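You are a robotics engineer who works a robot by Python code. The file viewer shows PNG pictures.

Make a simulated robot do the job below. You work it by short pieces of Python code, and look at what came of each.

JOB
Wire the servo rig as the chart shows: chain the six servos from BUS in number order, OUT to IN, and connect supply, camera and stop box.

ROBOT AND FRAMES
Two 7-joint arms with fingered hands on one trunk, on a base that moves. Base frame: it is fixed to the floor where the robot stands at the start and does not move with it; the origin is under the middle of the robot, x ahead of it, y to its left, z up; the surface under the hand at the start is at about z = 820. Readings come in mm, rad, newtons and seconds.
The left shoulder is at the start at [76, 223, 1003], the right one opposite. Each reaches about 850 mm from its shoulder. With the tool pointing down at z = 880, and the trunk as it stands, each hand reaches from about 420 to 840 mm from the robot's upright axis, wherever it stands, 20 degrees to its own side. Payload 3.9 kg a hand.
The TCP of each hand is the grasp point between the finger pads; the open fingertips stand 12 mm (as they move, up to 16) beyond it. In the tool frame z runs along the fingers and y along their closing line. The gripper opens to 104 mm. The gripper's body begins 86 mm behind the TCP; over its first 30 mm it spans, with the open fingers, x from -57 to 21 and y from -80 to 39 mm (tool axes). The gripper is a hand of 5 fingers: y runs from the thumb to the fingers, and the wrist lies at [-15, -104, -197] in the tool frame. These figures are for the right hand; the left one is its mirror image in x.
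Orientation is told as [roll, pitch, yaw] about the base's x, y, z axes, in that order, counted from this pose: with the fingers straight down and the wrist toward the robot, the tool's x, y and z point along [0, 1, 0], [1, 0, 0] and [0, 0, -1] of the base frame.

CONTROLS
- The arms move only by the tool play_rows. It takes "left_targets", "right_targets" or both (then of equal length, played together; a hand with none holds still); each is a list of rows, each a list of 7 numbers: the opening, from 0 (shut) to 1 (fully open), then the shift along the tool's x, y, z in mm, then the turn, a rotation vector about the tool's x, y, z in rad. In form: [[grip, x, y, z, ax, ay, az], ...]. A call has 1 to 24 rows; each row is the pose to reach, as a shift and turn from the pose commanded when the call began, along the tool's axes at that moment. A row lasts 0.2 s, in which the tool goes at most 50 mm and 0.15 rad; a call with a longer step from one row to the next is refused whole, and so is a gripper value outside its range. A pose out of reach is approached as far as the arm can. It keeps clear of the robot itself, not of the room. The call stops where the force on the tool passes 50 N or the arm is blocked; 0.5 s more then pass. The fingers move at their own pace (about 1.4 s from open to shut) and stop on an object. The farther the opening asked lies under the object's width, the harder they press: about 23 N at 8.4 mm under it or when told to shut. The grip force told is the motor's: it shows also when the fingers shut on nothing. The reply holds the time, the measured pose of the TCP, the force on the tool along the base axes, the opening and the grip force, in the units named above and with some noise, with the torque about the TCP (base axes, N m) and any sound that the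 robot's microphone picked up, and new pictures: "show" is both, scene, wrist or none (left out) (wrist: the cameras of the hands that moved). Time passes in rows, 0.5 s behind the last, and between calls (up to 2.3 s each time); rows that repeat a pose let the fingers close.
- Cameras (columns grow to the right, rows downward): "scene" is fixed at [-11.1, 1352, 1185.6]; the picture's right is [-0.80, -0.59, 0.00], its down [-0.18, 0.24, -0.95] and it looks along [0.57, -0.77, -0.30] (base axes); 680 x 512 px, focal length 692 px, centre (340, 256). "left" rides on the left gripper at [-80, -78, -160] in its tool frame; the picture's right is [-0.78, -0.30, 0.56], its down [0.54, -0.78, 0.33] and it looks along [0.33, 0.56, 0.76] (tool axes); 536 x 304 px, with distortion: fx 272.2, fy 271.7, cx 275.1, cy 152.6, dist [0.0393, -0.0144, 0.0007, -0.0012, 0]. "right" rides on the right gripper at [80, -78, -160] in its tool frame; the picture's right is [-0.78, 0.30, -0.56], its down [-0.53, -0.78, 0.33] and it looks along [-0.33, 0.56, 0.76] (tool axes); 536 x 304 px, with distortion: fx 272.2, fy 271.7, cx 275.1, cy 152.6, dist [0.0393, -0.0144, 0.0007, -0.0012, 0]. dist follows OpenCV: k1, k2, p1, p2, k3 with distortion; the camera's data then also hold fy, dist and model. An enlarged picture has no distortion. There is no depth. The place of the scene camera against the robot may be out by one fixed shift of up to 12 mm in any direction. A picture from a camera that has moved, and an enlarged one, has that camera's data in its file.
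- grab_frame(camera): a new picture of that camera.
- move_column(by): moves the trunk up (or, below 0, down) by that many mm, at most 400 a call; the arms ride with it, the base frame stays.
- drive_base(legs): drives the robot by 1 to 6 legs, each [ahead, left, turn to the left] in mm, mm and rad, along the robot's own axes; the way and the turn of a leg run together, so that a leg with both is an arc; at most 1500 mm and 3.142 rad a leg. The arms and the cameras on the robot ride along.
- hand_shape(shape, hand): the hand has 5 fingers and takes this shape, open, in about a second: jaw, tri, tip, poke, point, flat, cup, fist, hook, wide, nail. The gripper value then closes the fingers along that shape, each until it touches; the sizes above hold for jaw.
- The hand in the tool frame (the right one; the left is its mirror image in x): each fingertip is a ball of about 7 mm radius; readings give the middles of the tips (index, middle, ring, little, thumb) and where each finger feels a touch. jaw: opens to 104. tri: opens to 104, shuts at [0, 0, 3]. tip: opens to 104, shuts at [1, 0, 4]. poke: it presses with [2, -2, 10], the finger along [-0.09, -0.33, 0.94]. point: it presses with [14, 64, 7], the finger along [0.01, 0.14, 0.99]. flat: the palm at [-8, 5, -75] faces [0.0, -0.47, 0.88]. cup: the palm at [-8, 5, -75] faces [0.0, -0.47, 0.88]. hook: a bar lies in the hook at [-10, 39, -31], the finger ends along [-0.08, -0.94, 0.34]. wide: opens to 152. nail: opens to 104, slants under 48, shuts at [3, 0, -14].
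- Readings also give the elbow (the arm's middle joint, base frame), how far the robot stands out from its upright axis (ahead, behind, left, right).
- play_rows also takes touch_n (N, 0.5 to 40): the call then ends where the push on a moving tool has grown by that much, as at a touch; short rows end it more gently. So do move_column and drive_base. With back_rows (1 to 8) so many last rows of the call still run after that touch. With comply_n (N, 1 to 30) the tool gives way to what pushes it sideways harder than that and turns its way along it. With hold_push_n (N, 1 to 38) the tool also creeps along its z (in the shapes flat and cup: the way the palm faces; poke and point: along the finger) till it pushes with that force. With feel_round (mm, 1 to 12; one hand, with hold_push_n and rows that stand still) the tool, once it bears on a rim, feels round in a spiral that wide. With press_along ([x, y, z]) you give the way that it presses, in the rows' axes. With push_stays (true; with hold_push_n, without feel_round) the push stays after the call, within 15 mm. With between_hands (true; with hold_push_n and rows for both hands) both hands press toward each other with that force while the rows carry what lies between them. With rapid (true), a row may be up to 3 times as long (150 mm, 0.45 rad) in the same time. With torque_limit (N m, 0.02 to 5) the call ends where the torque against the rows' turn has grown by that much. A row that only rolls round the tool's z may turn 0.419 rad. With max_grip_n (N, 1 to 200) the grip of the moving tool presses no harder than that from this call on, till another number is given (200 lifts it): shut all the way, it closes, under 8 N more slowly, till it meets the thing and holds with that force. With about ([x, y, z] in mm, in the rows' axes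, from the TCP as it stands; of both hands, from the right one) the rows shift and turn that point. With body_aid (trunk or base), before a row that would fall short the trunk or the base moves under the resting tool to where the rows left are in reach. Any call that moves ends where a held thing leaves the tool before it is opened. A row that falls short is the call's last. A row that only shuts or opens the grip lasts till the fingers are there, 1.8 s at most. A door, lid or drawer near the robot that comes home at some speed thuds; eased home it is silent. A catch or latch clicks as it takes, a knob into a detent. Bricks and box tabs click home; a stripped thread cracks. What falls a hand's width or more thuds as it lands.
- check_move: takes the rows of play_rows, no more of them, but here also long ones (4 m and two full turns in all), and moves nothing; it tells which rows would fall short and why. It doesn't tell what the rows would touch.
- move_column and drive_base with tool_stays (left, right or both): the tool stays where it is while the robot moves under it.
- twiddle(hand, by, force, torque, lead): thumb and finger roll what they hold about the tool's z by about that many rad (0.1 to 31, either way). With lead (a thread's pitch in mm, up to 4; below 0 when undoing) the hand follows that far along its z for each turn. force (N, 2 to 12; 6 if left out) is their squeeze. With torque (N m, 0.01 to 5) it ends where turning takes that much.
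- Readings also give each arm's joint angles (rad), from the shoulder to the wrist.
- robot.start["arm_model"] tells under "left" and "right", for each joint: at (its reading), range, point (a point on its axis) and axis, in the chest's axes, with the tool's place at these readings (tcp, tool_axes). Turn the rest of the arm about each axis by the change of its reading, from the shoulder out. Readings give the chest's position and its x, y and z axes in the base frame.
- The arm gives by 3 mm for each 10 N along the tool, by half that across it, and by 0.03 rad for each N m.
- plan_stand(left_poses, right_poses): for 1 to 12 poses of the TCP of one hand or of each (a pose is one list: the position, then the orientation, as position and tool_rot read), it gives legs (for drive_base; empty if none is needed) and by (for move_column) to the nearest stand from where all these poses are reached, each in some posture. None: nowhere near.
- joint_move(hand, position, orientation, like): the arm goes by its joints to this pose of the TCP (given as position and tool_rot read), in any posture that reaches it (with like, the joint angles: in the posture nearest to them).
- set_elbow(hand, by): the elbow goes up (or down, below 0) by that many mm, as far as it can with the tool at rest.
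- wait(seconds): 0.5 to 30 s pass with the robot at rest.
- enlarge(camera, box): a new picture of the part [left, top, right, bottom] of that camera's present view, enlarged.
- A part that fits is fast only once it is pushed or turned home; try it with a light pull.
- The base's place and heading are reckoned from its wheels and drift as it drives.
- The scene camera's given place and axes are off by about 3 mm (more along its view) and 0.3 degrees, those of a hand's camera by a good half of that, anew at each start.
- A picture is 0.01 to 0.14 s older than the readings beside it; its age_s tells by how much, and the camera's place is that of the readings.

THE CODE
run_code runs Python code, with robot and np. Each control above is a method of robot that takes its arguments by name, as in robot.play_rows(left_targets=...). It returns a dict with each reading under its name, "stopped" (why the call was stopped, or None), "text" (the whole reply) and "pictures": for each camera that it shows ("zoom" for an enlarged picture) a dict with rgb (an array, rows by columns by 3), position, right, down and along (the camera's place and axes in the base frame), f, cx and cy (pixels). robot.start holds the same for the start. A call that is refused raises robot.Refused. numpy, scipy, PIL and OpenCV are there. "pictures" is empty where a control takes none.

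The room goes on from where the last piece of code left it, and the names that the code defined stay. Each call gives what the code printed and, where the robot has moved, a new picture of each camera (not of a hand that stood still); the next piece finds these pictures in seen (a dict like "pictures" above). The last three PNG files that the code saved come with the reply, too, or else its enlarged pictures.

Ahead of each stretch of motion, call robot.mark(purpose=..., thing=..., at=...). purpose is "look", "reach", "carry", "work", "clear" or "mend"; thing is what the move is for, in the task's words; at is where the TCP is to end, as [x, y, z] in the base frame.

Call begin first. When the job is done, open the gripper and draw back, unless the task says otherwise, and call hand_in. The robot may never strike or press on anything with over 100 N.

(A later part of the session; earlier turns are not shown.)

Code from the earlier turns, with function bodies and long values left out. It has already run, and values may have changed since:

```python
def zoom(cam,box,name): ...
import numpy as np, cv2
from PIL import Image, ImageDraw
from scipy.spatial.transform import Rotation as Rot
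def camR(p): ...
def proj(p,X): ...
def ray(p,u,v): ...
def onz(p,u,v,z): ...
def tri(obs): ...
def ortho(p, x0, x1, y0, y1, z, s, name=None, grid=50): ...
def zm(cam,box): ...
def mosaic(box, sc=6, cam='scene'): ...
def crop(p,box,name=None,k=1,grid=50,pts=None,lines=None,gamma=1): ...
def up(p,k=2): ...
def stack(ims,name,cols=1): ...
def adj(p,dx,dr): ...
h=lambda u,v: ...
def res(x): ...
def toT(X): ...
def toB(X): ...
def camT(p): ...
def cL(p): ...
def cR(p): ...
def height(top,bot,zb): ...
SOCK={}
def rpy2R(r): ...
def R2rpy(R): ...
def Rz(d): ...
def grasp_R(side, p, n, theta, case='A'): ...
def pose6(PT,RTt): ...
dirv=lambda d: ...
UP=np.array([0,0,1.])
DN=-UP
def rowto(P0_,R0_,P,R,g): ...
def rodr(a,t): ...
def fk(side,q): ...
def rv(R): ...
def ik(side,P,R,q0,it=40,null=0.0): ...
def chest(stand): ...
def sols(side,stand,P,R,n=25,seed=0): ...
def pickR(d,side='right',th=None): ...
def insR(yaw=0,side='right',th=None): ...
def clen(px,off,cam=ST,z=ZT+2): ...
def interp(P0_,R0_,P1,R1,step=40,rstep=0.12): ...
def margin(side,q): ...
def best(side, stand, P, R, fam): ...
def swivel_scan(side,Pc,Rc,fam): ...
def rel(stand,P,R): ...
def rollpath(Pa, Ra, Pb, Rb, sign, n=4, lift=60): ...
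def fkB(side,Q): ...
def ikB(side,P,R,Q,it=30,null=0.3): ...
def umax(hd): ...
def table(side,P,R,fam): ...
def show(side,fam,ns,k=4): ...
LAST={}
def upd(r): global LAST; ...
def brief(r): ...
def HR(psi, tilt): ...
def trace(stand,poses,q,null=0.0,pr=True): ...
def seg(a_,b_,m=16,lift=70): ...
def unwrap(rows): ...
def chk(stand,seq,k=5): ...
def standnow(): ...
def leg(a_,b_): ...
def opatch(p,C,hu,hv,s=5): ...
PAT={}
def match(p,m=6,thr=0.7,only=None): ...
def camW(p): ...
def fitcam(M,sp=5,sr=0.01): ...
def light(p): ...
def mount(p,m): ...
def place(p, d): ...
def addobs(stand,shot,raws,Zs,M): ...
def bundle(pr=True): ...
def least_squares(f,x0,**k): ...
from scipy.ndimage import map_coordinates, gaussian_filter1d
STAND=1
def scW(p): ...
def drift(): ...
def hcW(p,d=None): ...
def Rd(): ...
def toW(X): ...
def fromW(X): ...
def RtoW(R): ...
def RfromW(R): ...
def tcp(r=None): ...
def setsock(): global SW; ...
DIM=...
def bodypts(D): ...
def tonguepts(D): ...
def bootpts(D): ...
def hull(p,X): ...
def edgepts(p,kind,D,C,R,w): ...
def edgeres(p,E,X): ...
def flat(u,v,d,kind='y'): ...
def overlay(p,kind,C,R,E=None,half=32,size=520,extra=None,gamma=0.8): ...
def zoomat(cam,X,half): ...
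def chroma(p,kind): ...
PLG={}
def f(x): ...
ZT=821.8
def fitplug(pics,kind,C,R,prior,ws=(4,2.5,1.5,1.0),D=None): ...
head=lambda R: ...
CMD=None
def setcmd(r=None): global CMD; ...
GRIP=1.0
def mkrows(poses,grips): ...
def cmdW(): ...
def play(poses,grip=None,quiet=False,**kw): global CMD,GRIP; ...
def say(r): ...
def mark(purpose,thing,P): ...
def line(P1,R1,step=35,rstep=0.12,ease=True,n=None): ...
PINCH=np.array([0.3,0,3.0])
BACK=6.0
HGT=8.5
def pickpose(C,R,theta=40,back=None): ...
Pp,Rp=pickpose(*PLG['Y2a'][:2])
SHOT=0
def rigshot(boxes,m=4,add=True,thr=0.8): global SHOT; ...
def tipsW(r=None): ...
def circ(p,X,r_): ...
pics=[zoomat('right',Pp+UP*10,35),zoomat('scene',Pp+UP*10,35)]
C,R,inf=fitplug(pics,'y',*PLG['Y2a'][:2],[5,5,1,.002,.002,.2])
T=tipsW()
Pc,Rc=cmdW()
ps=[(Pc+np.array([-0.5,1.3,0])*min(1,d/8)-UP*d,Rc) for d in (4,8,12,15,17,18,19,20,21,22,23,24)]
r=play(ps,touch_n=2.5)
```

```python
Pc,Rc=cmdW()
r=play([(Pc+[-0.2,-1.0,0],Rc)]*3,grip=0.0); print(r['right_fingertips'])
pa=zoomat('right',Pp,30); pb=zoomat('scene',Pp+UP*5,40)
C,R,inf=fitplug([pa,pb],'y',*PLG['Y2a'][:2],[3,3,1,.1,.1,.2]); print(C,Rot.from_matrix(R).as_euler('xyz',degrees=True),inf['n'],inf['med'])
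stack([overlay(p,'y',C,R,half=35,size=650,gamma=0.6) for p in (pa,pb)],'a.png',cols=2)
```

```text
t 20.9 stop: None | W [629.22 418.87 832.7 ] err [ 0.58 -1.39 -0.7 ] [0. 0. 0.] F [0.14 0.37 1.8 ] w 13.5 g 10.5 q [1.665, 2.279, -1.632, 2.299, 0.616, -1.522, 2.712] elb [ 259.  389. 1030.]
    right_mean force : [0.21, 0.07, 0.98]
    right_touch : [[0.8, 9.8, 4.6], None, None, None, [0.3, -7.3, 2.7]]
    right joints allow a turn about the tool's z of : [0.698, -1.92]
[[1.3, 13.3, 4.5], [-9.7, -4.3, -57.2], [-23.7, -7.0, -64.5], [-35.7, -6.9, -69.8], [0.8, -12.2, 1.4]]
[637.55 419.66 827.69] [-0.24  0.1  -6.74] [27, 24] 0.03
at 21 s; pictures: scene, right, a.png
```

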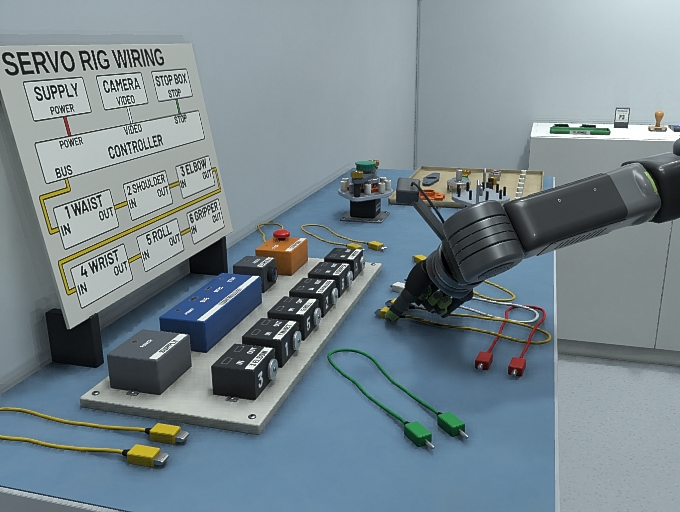

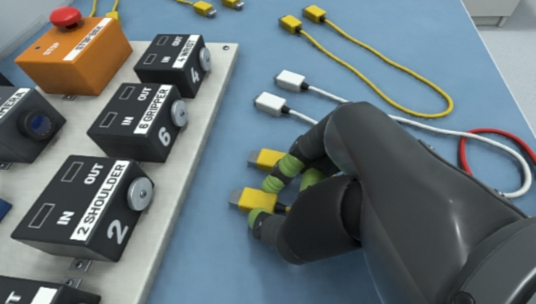

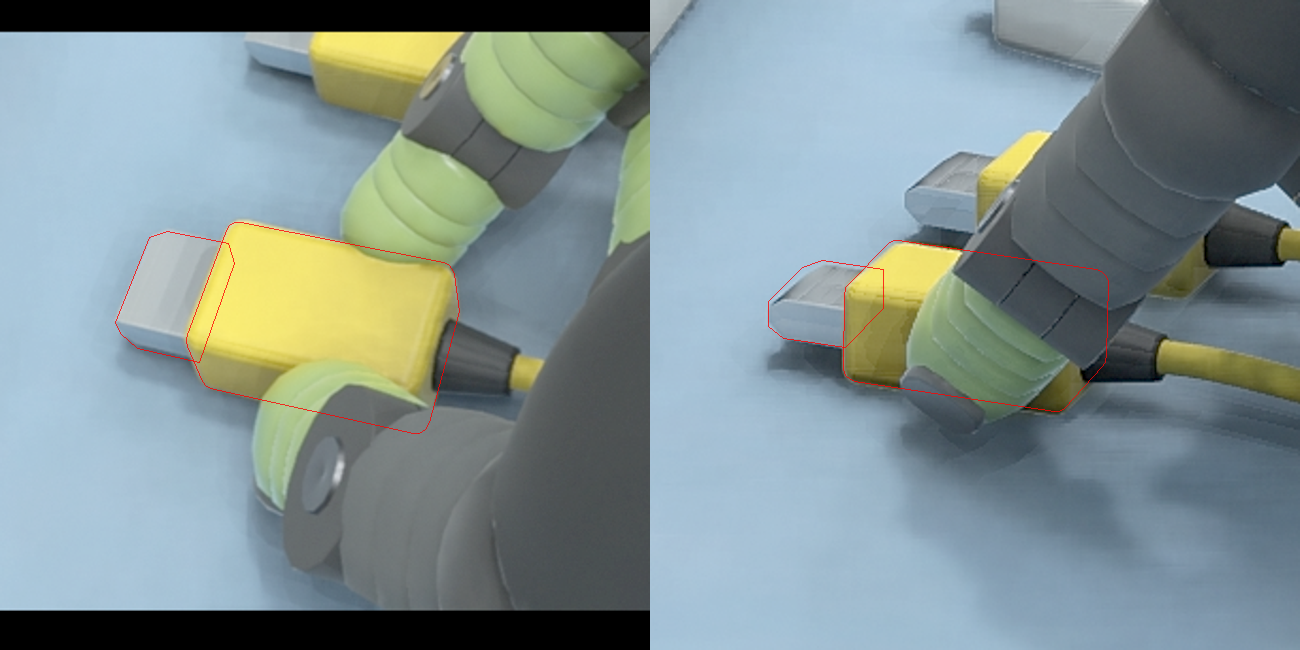

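```python
def inhand(C,R,r=None):
    P,Rt=tcp(r); return Rt.T@(C-P),Rt.T@R
HOLD=inhand(C,R); print(HOLD[0],Rot.from_matrix(HOLD[1]).as_euler('xyz',degrees=True))
RS=np.column_stack([DN,[0,-1,0],[-1,0,0]])   # plug axes when plugged in
def tiplen(kind): return DIM[kind][0]/2+DIM[kind][4]
def above(sock,h,kind='y',Rp=None):
    Rp=RS if Rp is None else Rp; Cp=SOCK[sock]+UP*(h+tiplen(kind)); Rt=Rp@HOLD[1].T; return Cp-Rt@HOLD[0],Rt
def decomp(R,near):
    psi=np.degrees(np.arctan2(R[0,1],-R[1,1]))+180; psi=(psi-near+180)%360-180+near
    tilt=np.degrees(np.arctan2(R[:,2]@dirv(psi),-R[2,2])); return psi,tilt,rv(HR(psi,tilt).T@R)
print(decomp(HR(-10,40),0),decomp(HR(180,-50),180))
def decomp(R,near):
    psi=np.degrees(np.arctan2(R[1,1],R[0,1]))+90; psi=(psi-near+180)%360-180+near
    tilt=np.degrees(np.arctan2(R[:,2]@dirv(psi),-R[2,2])); return psi,tilt,rv(HR(psi,tilt).T@R)
print(decomp(HR(-10,40),0),decomp(HR(180,-50),180))
from scipy.interpolate import CubicSpline, PchipInterpolator
def path(via,P1,R1,r0=0.1,r1=0.9,step=38,rstep=0.13,t0=None,t1=None):
    # smooth way through via points; heading and tilt change between fractions r0..r1 of the way
    P0_,R0_=cmdW(); a_=decomp(R0_,80); b_=decomp(R1,80)
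    X=np.array([P0_]+[np.array(v,float) for v in via]+[P1]); d=np.r_[0,np.cumsum(np.linalg.norm(np.diff(X,axis=0),axis=1)+1e-6)]; d/=d[-1]
    sp=PchipInterpolator(d,X); s=np.linspace(0,1,600); P=sp(s)
    def ramp(x0,x1):
        k=np.clip((s-x0)/(x1-x0),0,1); return 0.5*k+0.5*k*k*(3-2*k)
    k=ramp(r0,r1); kt=ramp(r0 if t0 is None else t0,r1 if t1 is None else t1)
    Rs=[HR(a_[0]+(b_[0]-a_[0])*x,a_[1]+(b_[1]-a_[1])*y)@Rot.from_rotvec(a_[2]*(1-x)+b_[2]*x).as_matrix() for x,y in zip(k,kt)]
    dl=np.linalg.norm(np.diff(P,axis=0),axis=1); dr=np.array([np.linalg.norm(rv(Rs[i].T@Rs[i+1])) for i in range(599)])
    L=np.r_[0,np.cumsum(dl)]; lim=np.minimum(step,8+np.sqrt(22*np.minimum(L,L[-1]-L)))[1:]
    cost=np.r_[0,np.cumsum(np.maximum(dl/lim,dr/rstep))]; n=int(np.ceil(cost[-1]))
    idx=[min(599,int(np.searchsorted(cost,cost[-1]*(i+1)/n-1e-9))) for i in range(n)]; idx[-1]=599
    return [(P[i],Rs[i]) for i in idx]
def checkpath(ps):
    k=int(np.ceil(len(ps)/24)); sub=ps[::-1][::k][::-1]
    t=robot.check_move(right_targets=mkrows(sub,[GRIP]*len(sub)))['text'].split('\n')[0]; return t
def go(ps,grip=None,first=None,**kw):
    t=checkpath(ps)
    if 'every row' not in t: print('NOT RUN:',t[:300]); return None
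    gs=[GRIP]*len(ps) if grip is None else (list(grip) if np.ndim(grip) else [grip]*len(ps))
    if len(ps)<=24: cuts=[0,len(ps)]
    elif len(ps)<=48: cuts=[0,first or max(len(ps)-24,min(5,len(ps)//2)),len(ps)]
    else: cuts=list(range(0,len(ps),24))+[len(ps)]
    for a_,b_ in zip(cuts,cuts[1:]):
        r=play(ps[a_:b_],grip=gs[a_:b_],**kw)
        if r['stopped']: break
    return r
P1,R1=above('1IN',12); print(P1,decomp(R1,180)); Pc,Rc=cmdW()
ps=path([Pc+[3,3,30],[680,500,925],P1+[-8,-12,22]],P1,R1,r0=0.06,r1=0.92); print(len(ps),checkpath(ps))
for p,q in ps[::3]: print(p.round(),np.round(decomp(q,80)[:2]))
```

```text
[ 2.97 -2.16  9.03] [-177.8   -40.03   -3.62]
(np.float64(170.0), np.float64(-40.0), array([0.  , 0.  , 3.14])) (np.float64(0.0), np.float64(50.0), array([0.  , 0.  , 3.14]))
(np.float64(-10.0), np.float64(40.0), array([0., 0., 0.])) (np.float64(180.0), np.float64(-50.0), array([0., 0., 0.]))
[746.79 610.92 908.31] (np.float64(179.8693250557668), np.float64(-49.94562210340055), array([-0.03,  0.  ,  0.04]))
30 every row is in reach
[630. 422. 854.] [-9. 40.]
[638. 432. 882.] [11. 30.]
[649. 450. 901.] [32. 20.]
[661. 470. 914.] [52. 10.]
[673. 488. 922.] [72.  1.]
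[683. 505. 926.] [92. -9.]
[694. 524. 927.] [113. -18.]
[707. 545. 929.] [133. -28.]
[720. 568. 930.] [154. -38.]
[736. 594. 930.] [174. -47.]
at 21 s; pictures: scene
```

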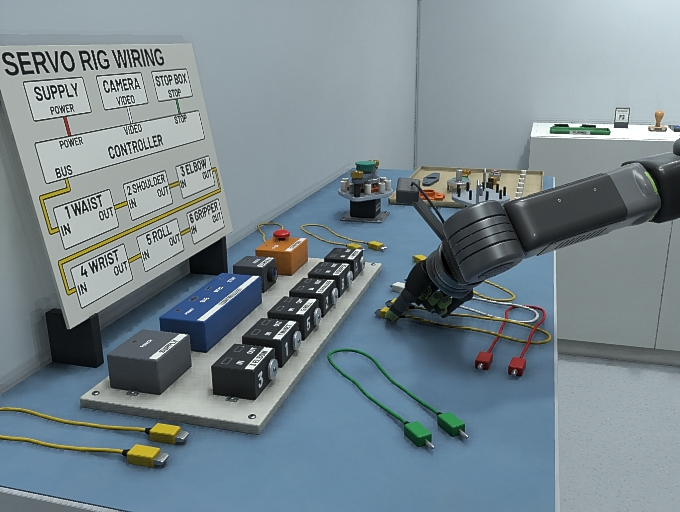

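```python
mark('carry','yellow cable plug to servo 1 IN',P1)
r=play(ps[:7]); print(r['right_fingertips'])
def held(kind='y',prior=[3,2,3,.15,.25,.12],half=35,show=True,cams=('right','scene'),ws=(4,2.5,1.5,1.0)):
    P,Rt=tcp(); C=P+Rt@HOLD[0]; R=Rt@HOLD[1]
    pics=[zoomat(c_,C+R[:,0]*8,half) for c_ in cams]
    C,R,inf=fitplug(pics,kind,C,R,prior,ws=ws); h_=inhand(C,R)
    print('held',h_[0],Rot.from_matrix(h_[1]).as_euler('xyz',degrees=True),inf['n'],inf['med'])
    if show: stack([overlay(p,kind,C,R,half=half+5,size=650,gamma=0.6) for p in pics],'a.png',cols=2)
    return C,R,pics,h_
C,R,pics,h_=held()
```

```text
t 23.1 stop: None | W [649.81 448.63 899.1 ] err [ 0.42 -1.42 -1.82] [ 0.17 -0.15 -0.28] F [-0.09  0.04 -0.3 ] w 13.7 g 10.4 q [1.559, 2.344, -1.244, 2.121, 1.159, -1.232, 1.646] elb [ 241.  397. 1064.]
    right_touch : [[1.3, 8.5, 4.5], None, None, None, [0.3, -6.4, 2.2]]
    right joints allow a turn about the tool's z of : [1.745, -4.014]
[[0.7, 14.3, 3.9], [-8.8, -2.6, -58.8], [-24.4, -4.1, -65.4], [-37.0, -6.6, -70.6], [-0.4, -12.2, 3.6]]
held [3.92 0.38 8.96] [-176.46  -43.71   -2.08] [36, 39] 0.13
at 23 s; pictures: scene, right, a.png
```

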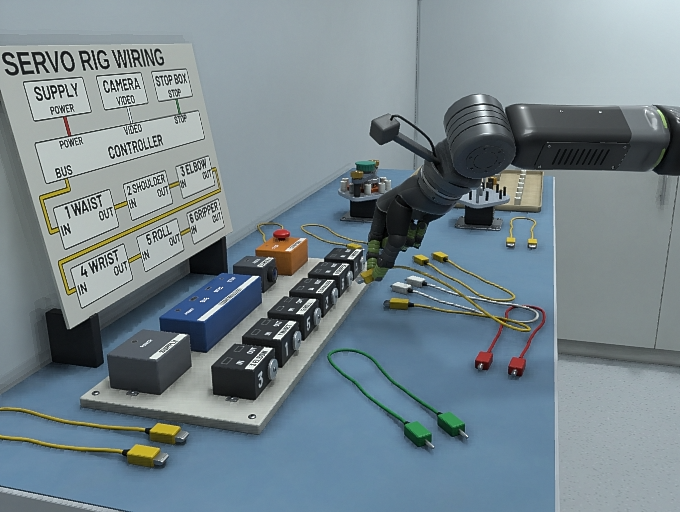

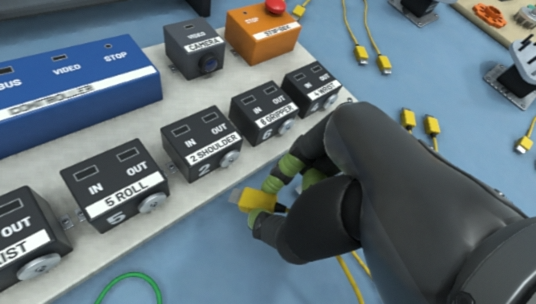

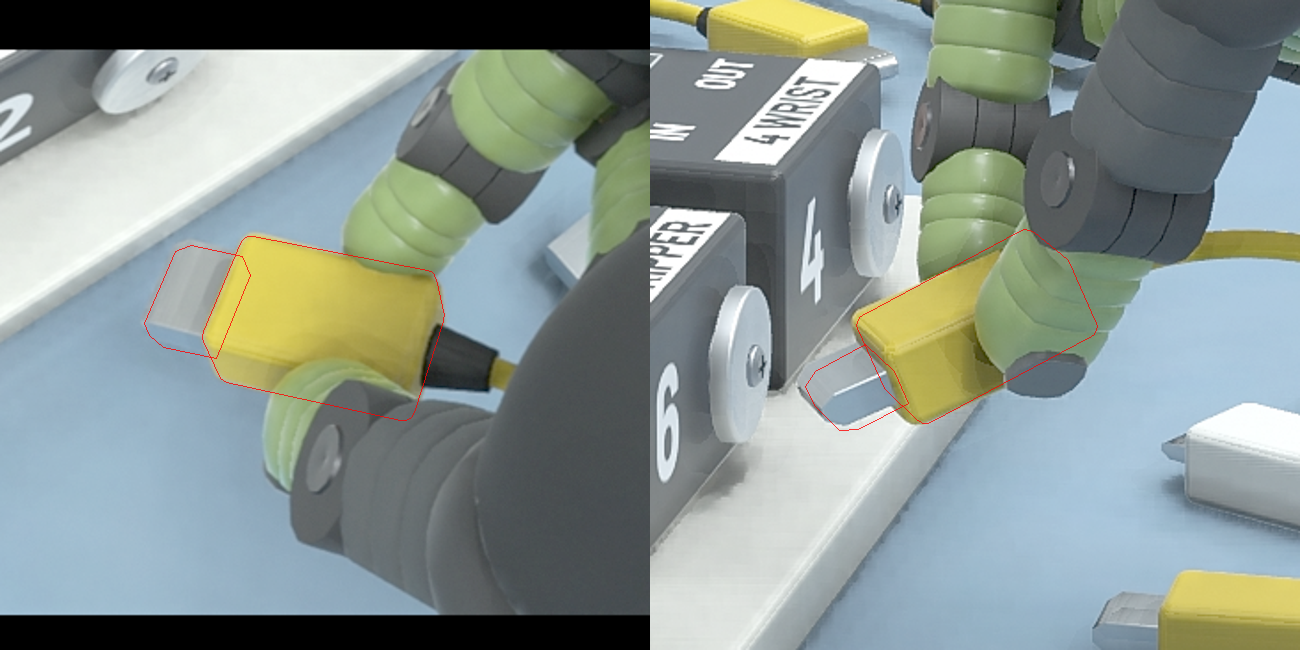

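```python
Pm=np.array(LAST['right_position']); Rm=rpy2R(LAST['right_tool_rot'])
for i in range(4):
    p=robot.grab_frame(camera='right')['pictures']['right']; print(Rm.T@(p['position']-Pm),(camR(p)@Rm).ravel()*100,p['age_s'])
print(Rm.T@(seen['right']['position']-Pm),Rm.T@(pics[0]['raw']['position']-Pm))
M=rigshot([[20,90,240,215],[150,0,340,130],[0,30,170,140]])
BO=bundle(); setsock()
```

```text
[  81.27  -78.17 -160.88] [-77.5   29.66 -55.8  -53.65 -77.54  33.3  -33.39  55.74  76.01] 0.029
[  81.27  -78.17 -160.88] [-77.5   29.66 -55.8  -53.65 -77.54  33.3  -33.39  55.74  76.01] 0.029
[  81.27  -78.17 -160.88] [-77.5   29.66 -55.8  -53.65 -77.54  33.3  -33.39  55.74  76.01] 0.029
[  81.27  -78.17 -160.88] [-77.5   29.66 -55.8  -53.65 -77.54  33.3  -33.39  55.74  76.01] 0.029
[  81.27  -78.17 -160.88] [  81.27  -78.17 -160.88]
30 matches; mean offset [ 0.24 -1.6   0.  ]
cost 23.514863368060546 n 285
scene [ 5.29 -2.07 -5.14  2.34 -3.98 -0.01] left [-0.17  0.18  0.02  3.37 -0.47 -1.04] right [-0.06  0.19 -0.09  1.8  -0.14  6.91]
drift [[ -5.91 -13.13 -11.47]] z [867.07 872.68] shots [[-0.28  0.42 -0.66  0.85 -0.02 -0.89]
 [ 0.27 -0.98  0.21 -0.65 -1.22  0.27]
 [-0.01  0.05  0.12  0.1   1.45  0.88]]
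s3IN [751.11 684.45 867.07]
s4OUT [751.57 277.67 867.07]
sSUP [861.78 679.49 872.68]
sSBX [861.83 304.89 872.68]
{'screwFR': 834.1, '4IN': 867.1, '4OUT': 867.1, 'STOPB': 872.7, 'h4': 850.0, 'y6boot': 828.2, 'y6top': 832.8, 'y6btop': 832.9, 'st1': 826.6, 'st2': 826.6, 'w1': 827.7, 'w2': 827.7, 'y2a': 828.2, 'y2b': 828.2, 'h2': 850.0, 'h6': 850.1, '2IN': 867.1}
at 23 s; pictures: 195_zoom.png, 196_zoom.png, 197_zoom.png
```

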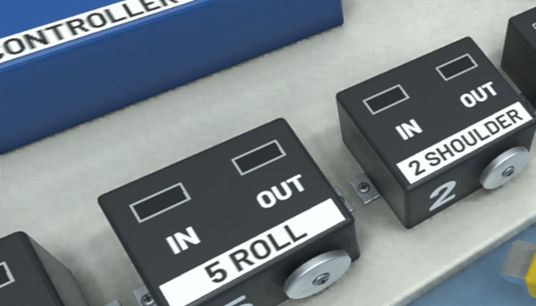

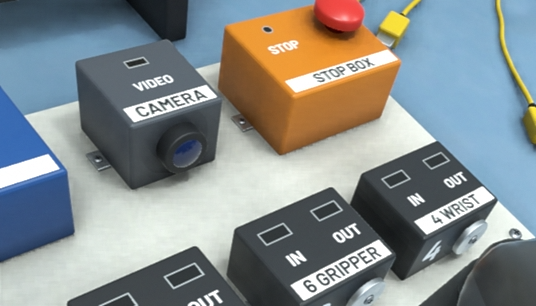

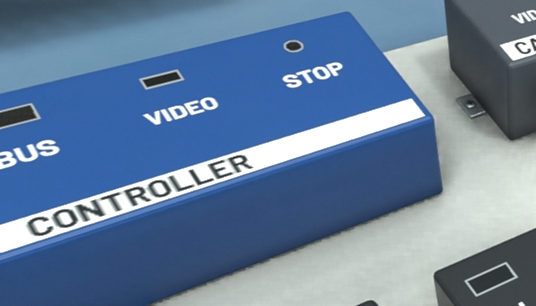

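```python
HOLD=((HOLD[0]+h_[0])/2,HOLD[1])
P1,R1=above('1IN',12)
ps=path([[683,505,926],P1+[-8,-12,20]],P1,R1,r0=0.0,r1=0.88,rstep=0.135); print(len(ps))
r=go(ps)
def reg(sock,m=3,wide=60):
    # hand picture round the socket, registered to the rig
    S=SOCK[sock]; near=[n for n,v in PAT.items() if np.linalg.norm(v[0]-S)<130]
    pw=zoomat('right',S+[-5,0,8],wide); pz=zoomat('right',S+[-4,0,14],30)
    M=match(pw,m=m+3,thr=0.75,only=near)+match(pz,m=m+3,thr=0.75,only=near)
    print([(a[0],a[4][:2].round(1).tolist()) for a in M])
    if len(M)>=2:
        x,rms=fitcam(M,1.5,0.004); print('reg',x*[1,1,1,1e3,1e3,1e3],round(rms,2)); pz=adj(pz,x[:3],x[3:])
    return pz
def sockrect(n,a_=7,b_=3.25): return SOCK[n]+np.array([[b_,a_,0],[b_,-a_,0],[-b_,-a_,0],[-b_,a_,0],[b_,a_,0]])
def look(sock,kind='y',prior=[3,2,3,.1,.2,.1],ws=(4,2.5,1.5,1.0),init=None):
    P,Rt=tcp(); C,R=init or (P+Rt@HOLD[0],Rt@HOLD[1]); S=SOCK[sock]
    pics=[reg(sock),zoomat('scene',S+UP*18,35)]
    C,R,inf=fitplug(pics,kind,C,R,prior,ws=ws); h_=inhand(C,R); tip=C+R[:,0]*tiplen(kind)
    print('held',h_[0],Rot.from_matrix(h_[1]).as_euler('xyz',degrees=True),inf['n'],inf['med'])
    print('tip-socket',tip-S,'turn needed',np.degrees(rv(RS@R.T)))
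    ex=[sockrect(sock),np.array([S,S+UP*14])]
    stack([overlay(p,kind,C,R,half=40,size=700,gamma=0.6,extra=ex) for p in pics],'a.png',cols=2)
    return C,R,pics,h_
C,R,pics,h_=look('1IN')
```

```text
23
t 28.6 stop: None | W [746.54 607.2  907.1 ] err [ 0.01 -2.55 -2.04] [-0.02  0.29 -0.22] F [-0.33  0.55 -0.3 ] w 13.7 g 10.3 q [1.88, 2.063, -1.489, 1.887, 2.063, -0.752, -1.609] elb [325. 395. 995.]
    right_touch : [[0.7, 9.0, 3.6], None, None, None, [0.4, -6.7, 2.9]]
    right joints allow a turn about the tool's z of : [1.745, -2.443]
[('s3OUT', [-4.4, -3.5]), ('t3OUT', [-4.4, -3.9]), ('s1IN', [-4.2, -2.2]), ('t1IN', [-4.3, -2.7]), ('s1OUT', [-4.3, -1.9]), ('t1OUT', [-4.2, -2.1]), ('l1', [-4.0, -2.3]), ('s1IN', [-4.3, -2.3]), ('t1IN', [-4.4, -2.8]), ('l1', [-4.2, -2.3])]
reg [0.84 0.76 2.16 0.82 2.62 0.3 ] 0.11
held [ 0.91  2.55 10.69] [-177.56  -38.27   -4.1 ] [26, 30] 0.07
tip-socket [ 2.15  0.63 10.96] turn needed [ 0.46 -2.04  0.15]
at 29 s; pictures: scene, right, a.png
```

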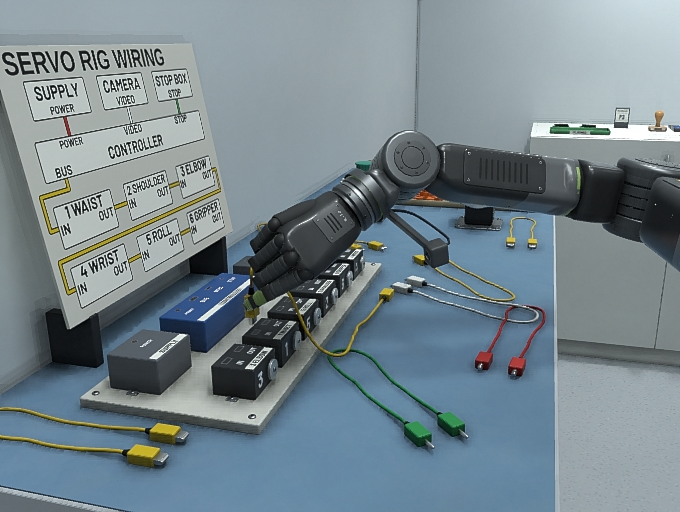

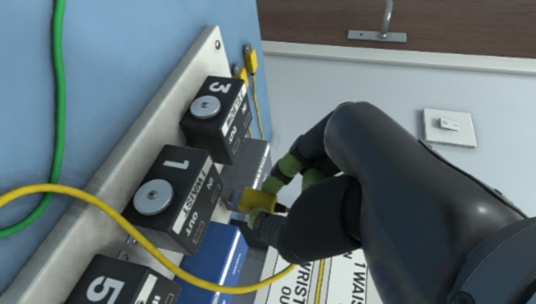

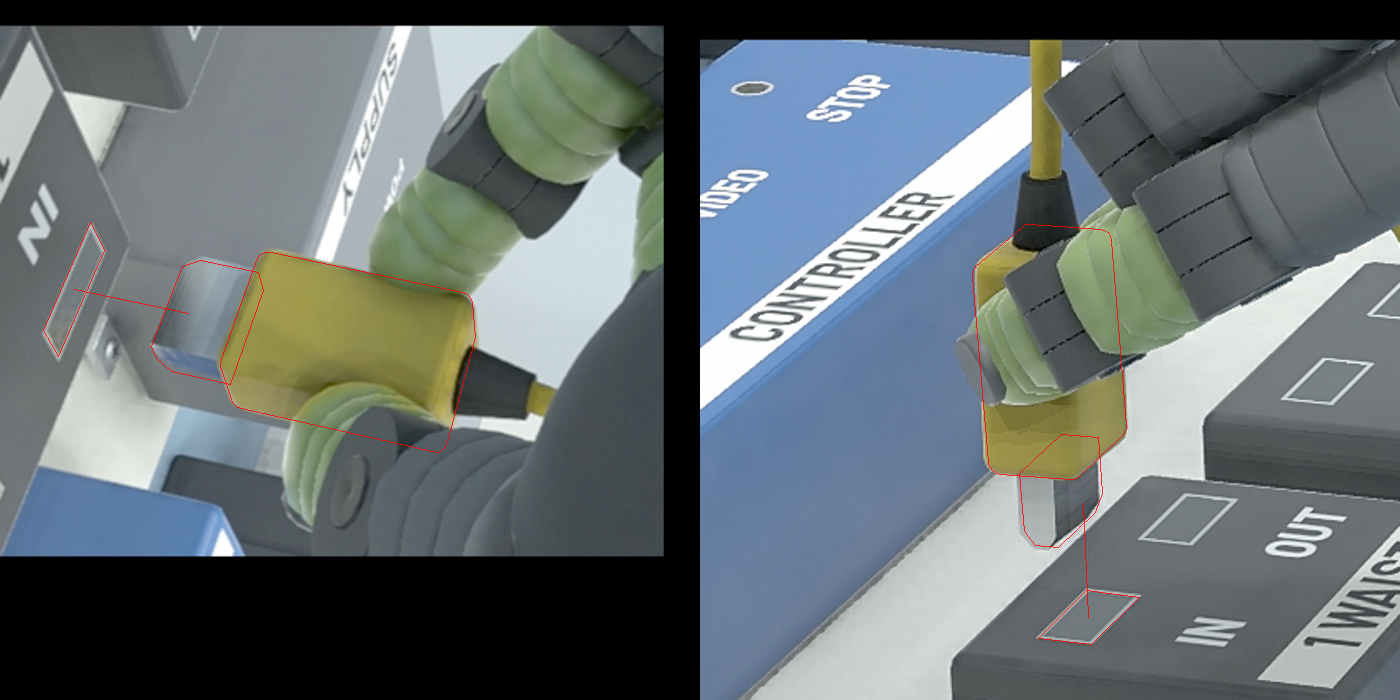

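```python
def corr(C,R,sock,h,kind='y',Rp=None,off=(0,0)):
    Rp=RS if Rp is None else Rp; Pc,Rc=cmdW(); dR=Rp@R.T; Cn=SOCK[sock]+UP*(h+tiplen(kind))+[off[0],off[1],0]
    return Cn+dR@(Pc-C),dR@Rc
HOLD=h_
mark('work','yellow cable plug into servo 1 IN',corr(C,R,'1IN',-9)[0])
P2,R2=corr(C,R,'1IN',2.0)
r=play(line(P2,R2,n=4))
C,R,pics,h_=look('1IN',ws=(2.5,1.5,1.0))
```

```text
t 29.7 stop: None | W [743.69 606.45 898.8 ] err [ 0.42 -2.39 -1.11] [ 0.27  0.05 -0.2 ] F [0.21 0.56 0.  ] w 13.7 g 10.1 q [1.913, 2.096, -1.55, 1.913, 2.087, -0.7, -1.677] elb [318. 393. 988.]
    right_touch : [[1.4, 8.8, 4.2], None, None, None, [0.2, -7.0, 3.5]]
    right joints allow a turn about the tool's z of : [1.745, -2.618]
[('t3OUT', [-4.2, -5.0]), ('t1IN', [-4.0, -3.5]), ('s1OUT', [-3.7, -2.6]), ('t1OUT', [-3.8, -2.7]), ('l1', [-3.6, -3.1]), ('t1IN', [-4.0, -3.6]), ('l1', [-3.7, -3.2])]
reg [-0.19  0.92  1.54  3.1   0.69  2.02] 0.05
held [1.54 2.21 9.63] [-176.3   -36.23   -5.05] [25, 22] 0.12
tip-socket [-1.53 -0.38  3.13] turn needed [ 0.59 -1.75  0.67]
at 30 s; pictures: scene, right, a.png
```

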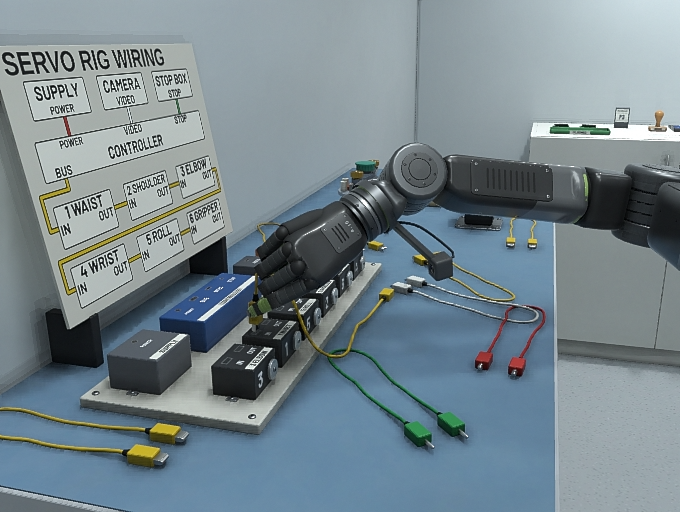

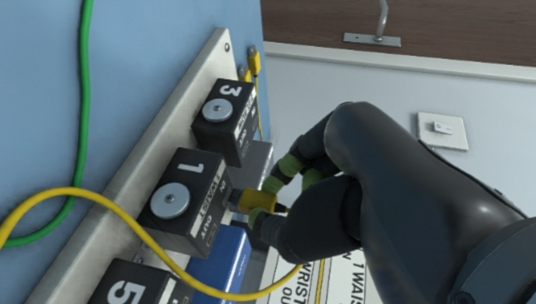

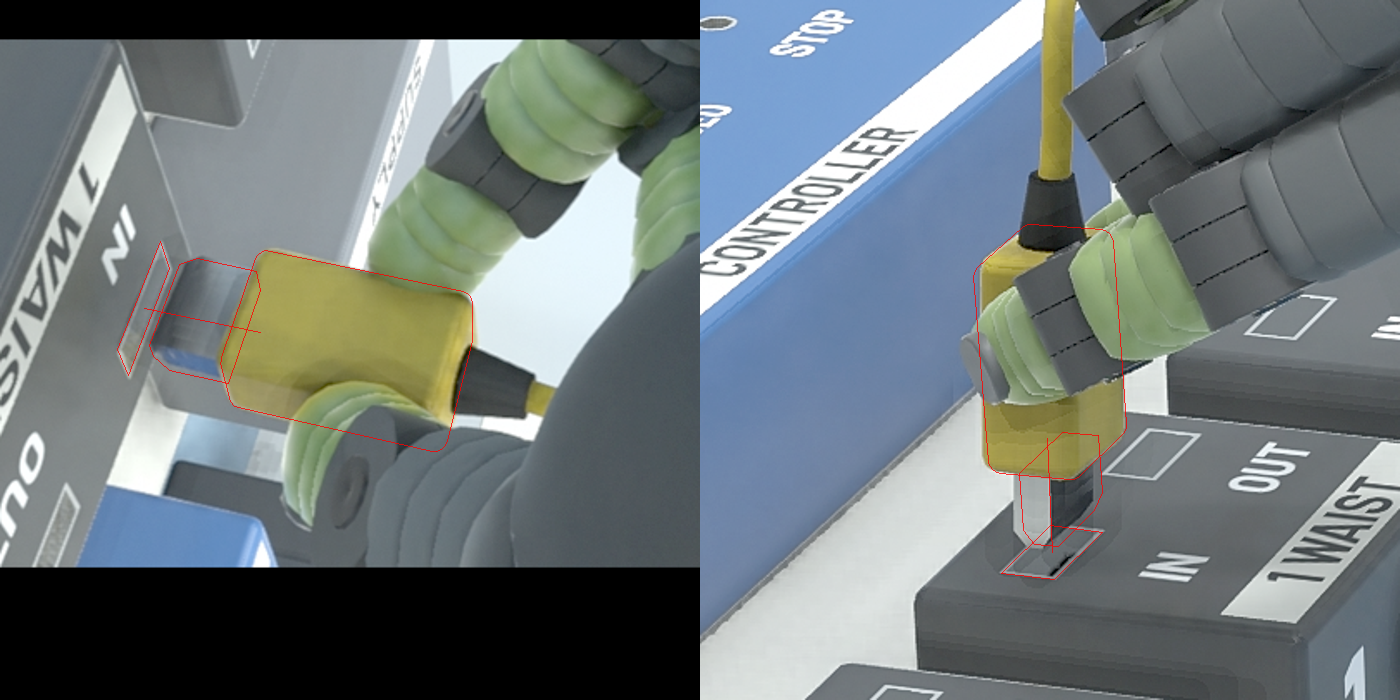

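```python
def chroma(p,kind):
    k='chr2_'+kind
    if k not in p:
        I=cv2.GaussianBlur(p['rgb'].astype(np.float32),(0,0),0.8); s=I.sum(2)+30; R_,G_,B_=I[...,0],I[...,1],I[...,2]
        p[k]={'y':lambda:np.clip((R_-B_-2*np.maximum(0,G_-R_))/s,-0.03,0.28)/0.28,'r':lambda:np.clip((R_-G_)/s,0,0.3)/0.3,'g':lambda:np.clip((G_-np.maximum(R_*1.5,B_))/s,0,0.12)/0.12,'w':lambda:np.clip(I.min(2)/np.maximum(I.max(2),1)-0.7,0,0.2)/0.2*np.clip((s-180)/120,0,1)}[kind]()
    return p[k]
def greyedges(p,X,occ,w,mm,minlen=3):
    if 'lg' not in p: p['lg']=np.log(cv2.GaussianBlur(p['rgb'].astype(np.float32),(0,0),0.7)+25)
    H=hull(p,X); out=[]; lg=p['lg']
    for a_,b_ in zip(H,np.roll(H,-1,0)):
        L=np.linalg.norm(b_-a_)
        if L<minlen*mm: continue
        t=(b_-a_)/L; nrm=np.array([t[1],-t[0]]); k=np.arange(-w*mm,w*mm,0.25)
        for s in np.arange(0.6*mm,L-0.5*mm,0.6*mm):
            q=a_+t*s
            if any(cv2.pointPolygonTest(o,(float(q[0]),float(q[1])),True)>-0.6*mm for o in occ): continue
            gs=0
            for ds in (-.3,0,.3):
                uv=q+t*ds*mm+k[:,None]*nrm
                gs=gs+np.stack([gaussian_filter1d(map_coordinates(lg[...,c_],[uv[:,1]-.5,uv[:,0]-.5],order=1,mode='nearest'),3,order=1,mode='nearest') for c_ in range(3)])
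            gr=np.linalg.norm(gs,axis=0)/3; i=gr.argmax()
            if i<2 or i>len(k)-3 or gr[i]<0.012: continue
            out.append((q+k[i]*nrm,nrm,mm))
    return out
def fitplug(pics,kind,C,R,prior,ws=(4,2.5,1.5,1.0,0.8),D=None,tongue=True):
    D=D or DIM[kind]; B=bodypts(D); Tg=tonguepts(D); x=np.zeros(6); prior=np.array(prior,float); sc=np.array([1,1,1,.05,.05,.05])
    pose=lambda x:(C+R@x[:3],R@Rot.from_rotvec(x[3:]).as_matrix())
    for w in ws:
        c_,r_=pose(x); Es=[edgepts(p,kind,D,c_,r_,w) for p in pics]
        Ts=[greyedges(p,Tg@r_.T+c_,[hull(p,B@r_.T+c_).astype(np.float32)],min(w,1.3),p['f']/np.linalg.norm(c_-p['position'])) if (tongue and w<=1.5) else [] for p in pics]
        def f(x):
            c_,r_=pose(x); return np.concatenate([edgeres(p,E,B@r_.T+c_) for p,E in zip(pics,Es)]+[edgeres(p,E,Tg@r_.T+c_) for p,E in zip(pics,Ts)])
        for it in range(8):
            e=f(x)
            if len(e)==0: break
            J=np.stack([(f(x+np.eye(6)[i]*sc[i]*.05)-f(x-np.eye(6)[i]*sc[i]*.05))/(sc[i]*.1) for i in range(6)],1)
            s_=max(0.15*w*(3 if it<3 else 1),0.15); wt=1/(1+(e/s_)**2)/0.3**2
            x=x-np.linalg.solve(J.T@(J*wt[:,None])+np.diag(1/prior**2),J.T@(wt*e)+x/prior**2)
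    e=f(x)
    for p,E,T_ in zip(pics,Es,Ts): p['E']=[a[0] for a in E+T_]
    return (*pose(x),dict(n=[len(E) for E in Es+Ts],med=(round(float(np.median(np.abs(e))),2),round(float(np.mean(np.abs(e)<0.3)),2)) if len(e) else None,E=Es,T=Ts))
def overlay(p,kind,C,R,E=None,half=32,size=520,extra=None,gamma=0.8,ctr=None):
    D=DIM[kind]; mm=p['f']/np.linalg.norm(C-p['position']); c_=proj(p,C+R[:,0]*6 if ctr is None else ctr)[0]; hw=int(half*mm); Ls=[]
    for f_ in (bodypts,tonguepts):
        H=hull(p,f_(D)@R.T+C); Ls.append(np.vstack([H,H[:1]]))
    if extra: Ls+=[proj(p,L) for L in extra]
    l,t=int(c_[0])-hw,int(c_[1])-hw; k=size/(2*hw)
    I=crop(p,[l,t,l+2*hw,t+2*hw],k=k,grid=0,lines=Ls,gamma=gamma); d=ImageDraw.Draw(I)
    for u,v in p.get('E',[]): d.ellipse([(u-l)*k-1,(v-t)*k-1,(u-l)*k+1,(v-t)*k+1],fill=(0,255,255))
    return I
P,Rt=tcp(); C,R,inf=fitplug(pics,'y',P+Rt@HOLD[0],Rt@HOLD[1],[3,2,3,.1,.2,.1]); S=SOCK['1IN']
print(inf['n'],inf['med'],'tip',C+R[:,0]*tiplen('y')-S,np.degrees(rv(RS@R.T)))
stack([overlay(p,'y',C,R,half=26,size=750,gamma=0.6,extra=[sockrect('1IN')]) for p in pics],'a.png',cols=2)
```

```text
[42, 32, 28, 22] (0.06, 0.93) tip [-0.48  0.55  3.23] [-2.36  1.52  0.63]
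at 30 s; pictures: a.png
```

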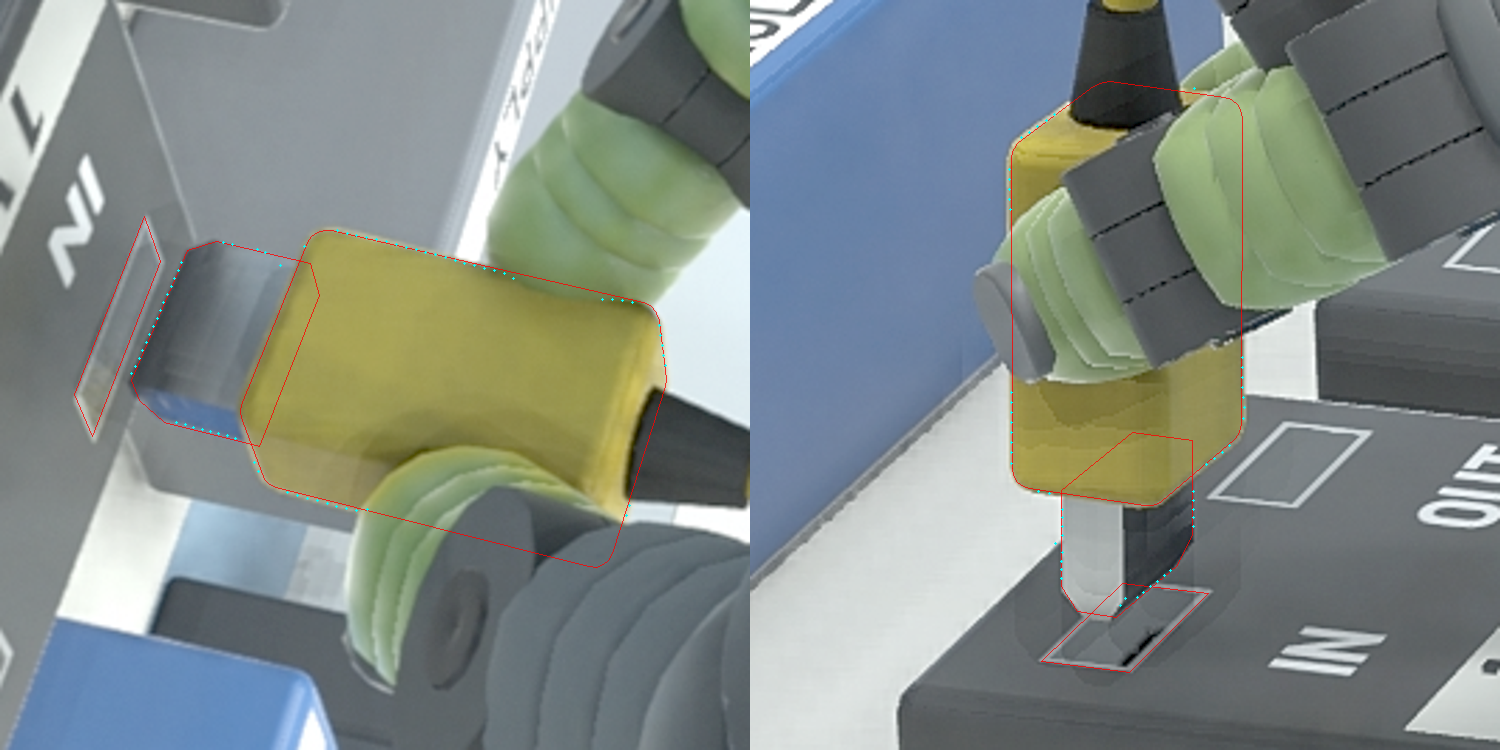

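```python
HOLD=inhand(C,R)
ps=[corr(C,R,'1IN',h_) for h_ in (2.5,1.5,0.5,-0.5,-1.5,-2.5,-3.5,-4.5,-5.5,-6.5,-7.5,-8.5,-9.3)]
r=play(ps,touch_n=5)
def look(sock,kind='y',prior=[3,2,3,.1,.2,.1],ws=(4,2.5,1.5,1.0,0.8),init=None,tongue=True,Rp=None):
    P,Rt=tcp(); C,R=init or (P+Rt@HOLD[0],Rt@HOLD[1]); S=SOCK[sock]
    pics=[reg(sock),zoomat('scene',S+UP*18,35)]
    C,R,inf=fitplug(pics,kind,C,R,prior,ws=ws,tongue=tongue); h_=inhand(C,R); tip=C+R[:,0]*tiplen(kind)
    print('held',h_[0],Rot.from_matrix(h_[1]).as_euler('xyz',degrees=True),inf['n'],inf['med'])
    print('tip-socket',tip-S,'turn needed',np.degrees(rv((RS if Rp is None else Rp)@R.T)))
    ex=[sockrect(sock),np.array([S,S+UP*10])]
    stack([overlay(p,kind,C,R,half=32,size=700,gamma=0.6,extra=ex) for p in pics],'a.png',cols=2)
    return C,R,pics,h_
C,R,pics,h_=look('1IN',tongue=False)
```

```text
t 32.6 stop: stopped in row 12 (right hand): the force on the tool changed by as much as was asked; the commanded pose now lies on the row's line, as far along as the tool got | W [745.55 607.68 892.2 ] err [0. 0. 0.] [0. 0. 0.] F [ 0.09 -0.04  1.7 ] w 13.5 g 22.5 q [1.88, 2.075, -1.534, 1.906, 2.058, -0.716, -1.656] elb [323. 394. 994.]
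    right_touch : [[1.0, 9.8, 3.0], None, None, None, [-0.6, -6.9, 1.3]]
    right joints allow a turn about the tool's z of : [1.745, -2.443]
    stopped in row 12 (right hand) : the force on the tool changed by as much as was asked; the commanded pose now lies on the row's line, as far along as the tool got
[('t3OUT', [-4.1, -5.4]), ('t1IN', [-4.2, -4.0]), ('s1OUT', [-4.0, -3.1]), ('t1OUT', [-4.1, -3.2]), ('l1', [-3.8, -3.5]), ('t1IN', [-4.1, -4.0]), ('l1', [-3.9, -3.6])]
reg [0.08 1.28 1.64 2.04 0.68 3.17] 0.06
held [1.38 1.59 7.97] [-177.24  -41.02   -2.46] [38, 32, 0, 0] (0.07, 0.93)
tip-socket [ 0.19  0.04 -2.56] turn needed [0.4  1.53 0.81]
at 33 s; pictures: scene, right, a.png
```

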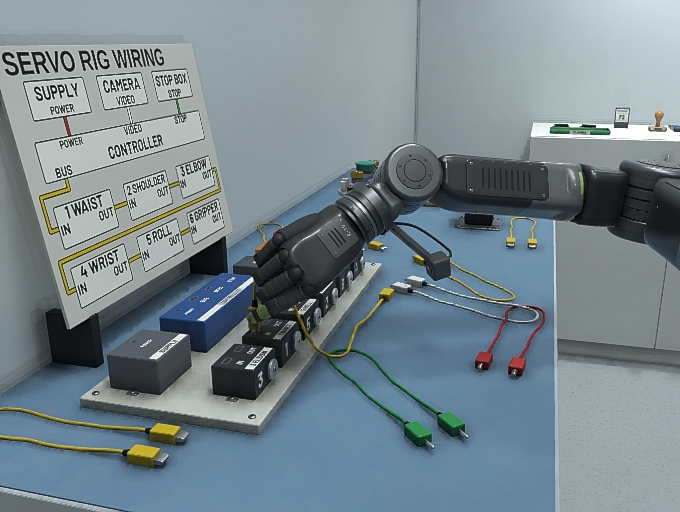

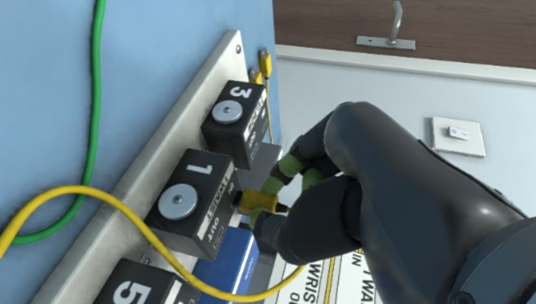

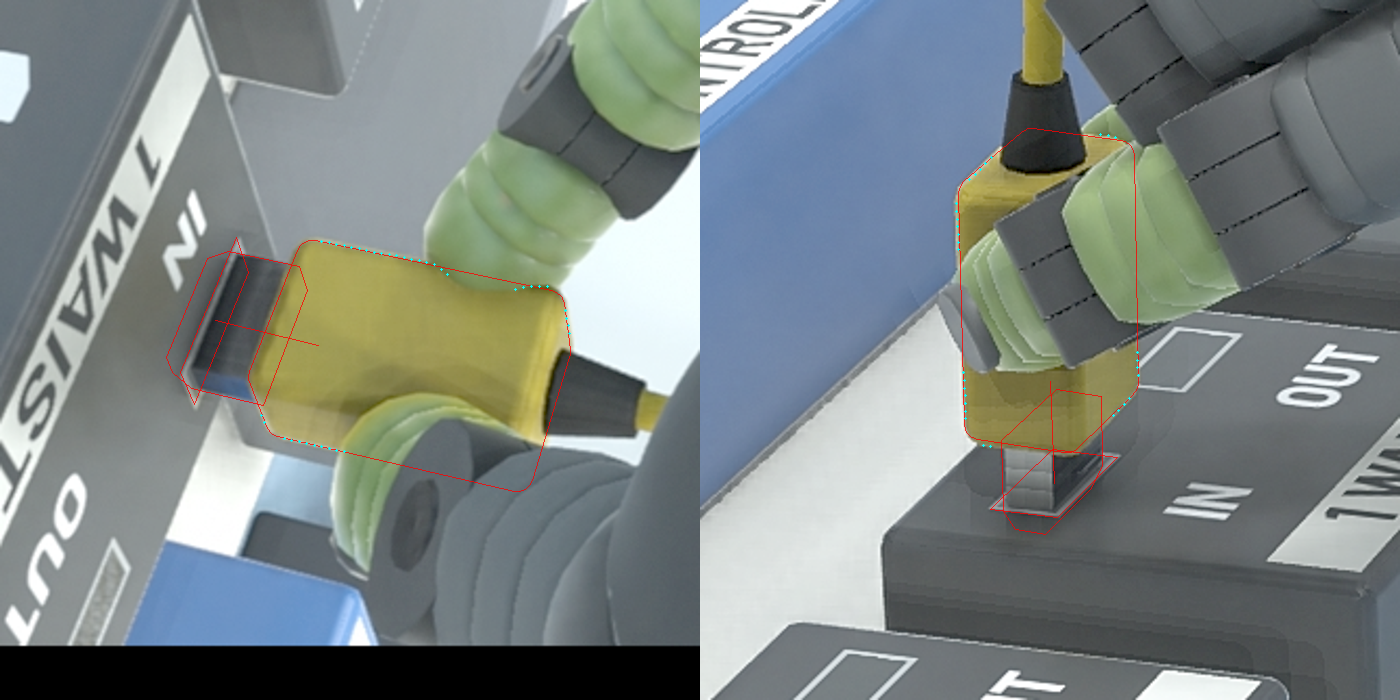

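```python
def push(n=12,rows=7,**kw):
    Pc,Rc=cmdW(); return play([(Pc,Rc)]*rows,hold_push_n=n,press_along=[float(v) for v in Rc.T@DN],**kw)
r=push(12); print(r['right_fingertips'])
C,R,pics,h_=look('1IN',tongue=False)
```

```text
t 34.3 stop: None | W [744.7 608.  887.4] err [0. 0. 0.] [0. 0. 0.] F [-1.15 -0.21  7.5 ] w 13.6 g 23.6 q [1.876, 2.077, -1.55, 1.909, 2.053, -0.702, -1.667] elb [322. 392. 993.]
    right_mean force : [-0.7, 0.15, 7.32]
    right_touch : [[0.8, 8.5, 2.6], None, None, None, [-0.1, -7.0, 2.3]]
    right joints allow a turn about the tool's z of : [1.745, -2.618]
    heard : snap
[[0.3, 13.0, 3.9], [-8.8, -2.6, -58.8], [-24.4, -4.1, -65.4], [-37.0, -6.6, -70.6], [0.0, -11.1, 2.0]]
[('t3OUT', [-3.1, -4.9]), ('t1IN', [-3.2, -3.9]), ('t1OUT', [-2.9, -3.3]), ('l1', [-2.7, -3.5]), ('t1IN', [-3.2, -3.9]), ('l1', [-2.8, -3.5])]
reg [-0.01  1.81  0.88  1.44 -1.07  2.7 ] 0.05
held [1.33 0.81 8.3 ] [178.23 -39.98  -0.72] [37, 29, 0, 0] (0.11, 0.8)
tip-socket [-0.69 -0.17 -7.55] turn needed [-0.35  0.63 -2.55]
at 34 s; pictures: scene, right, a.png
```

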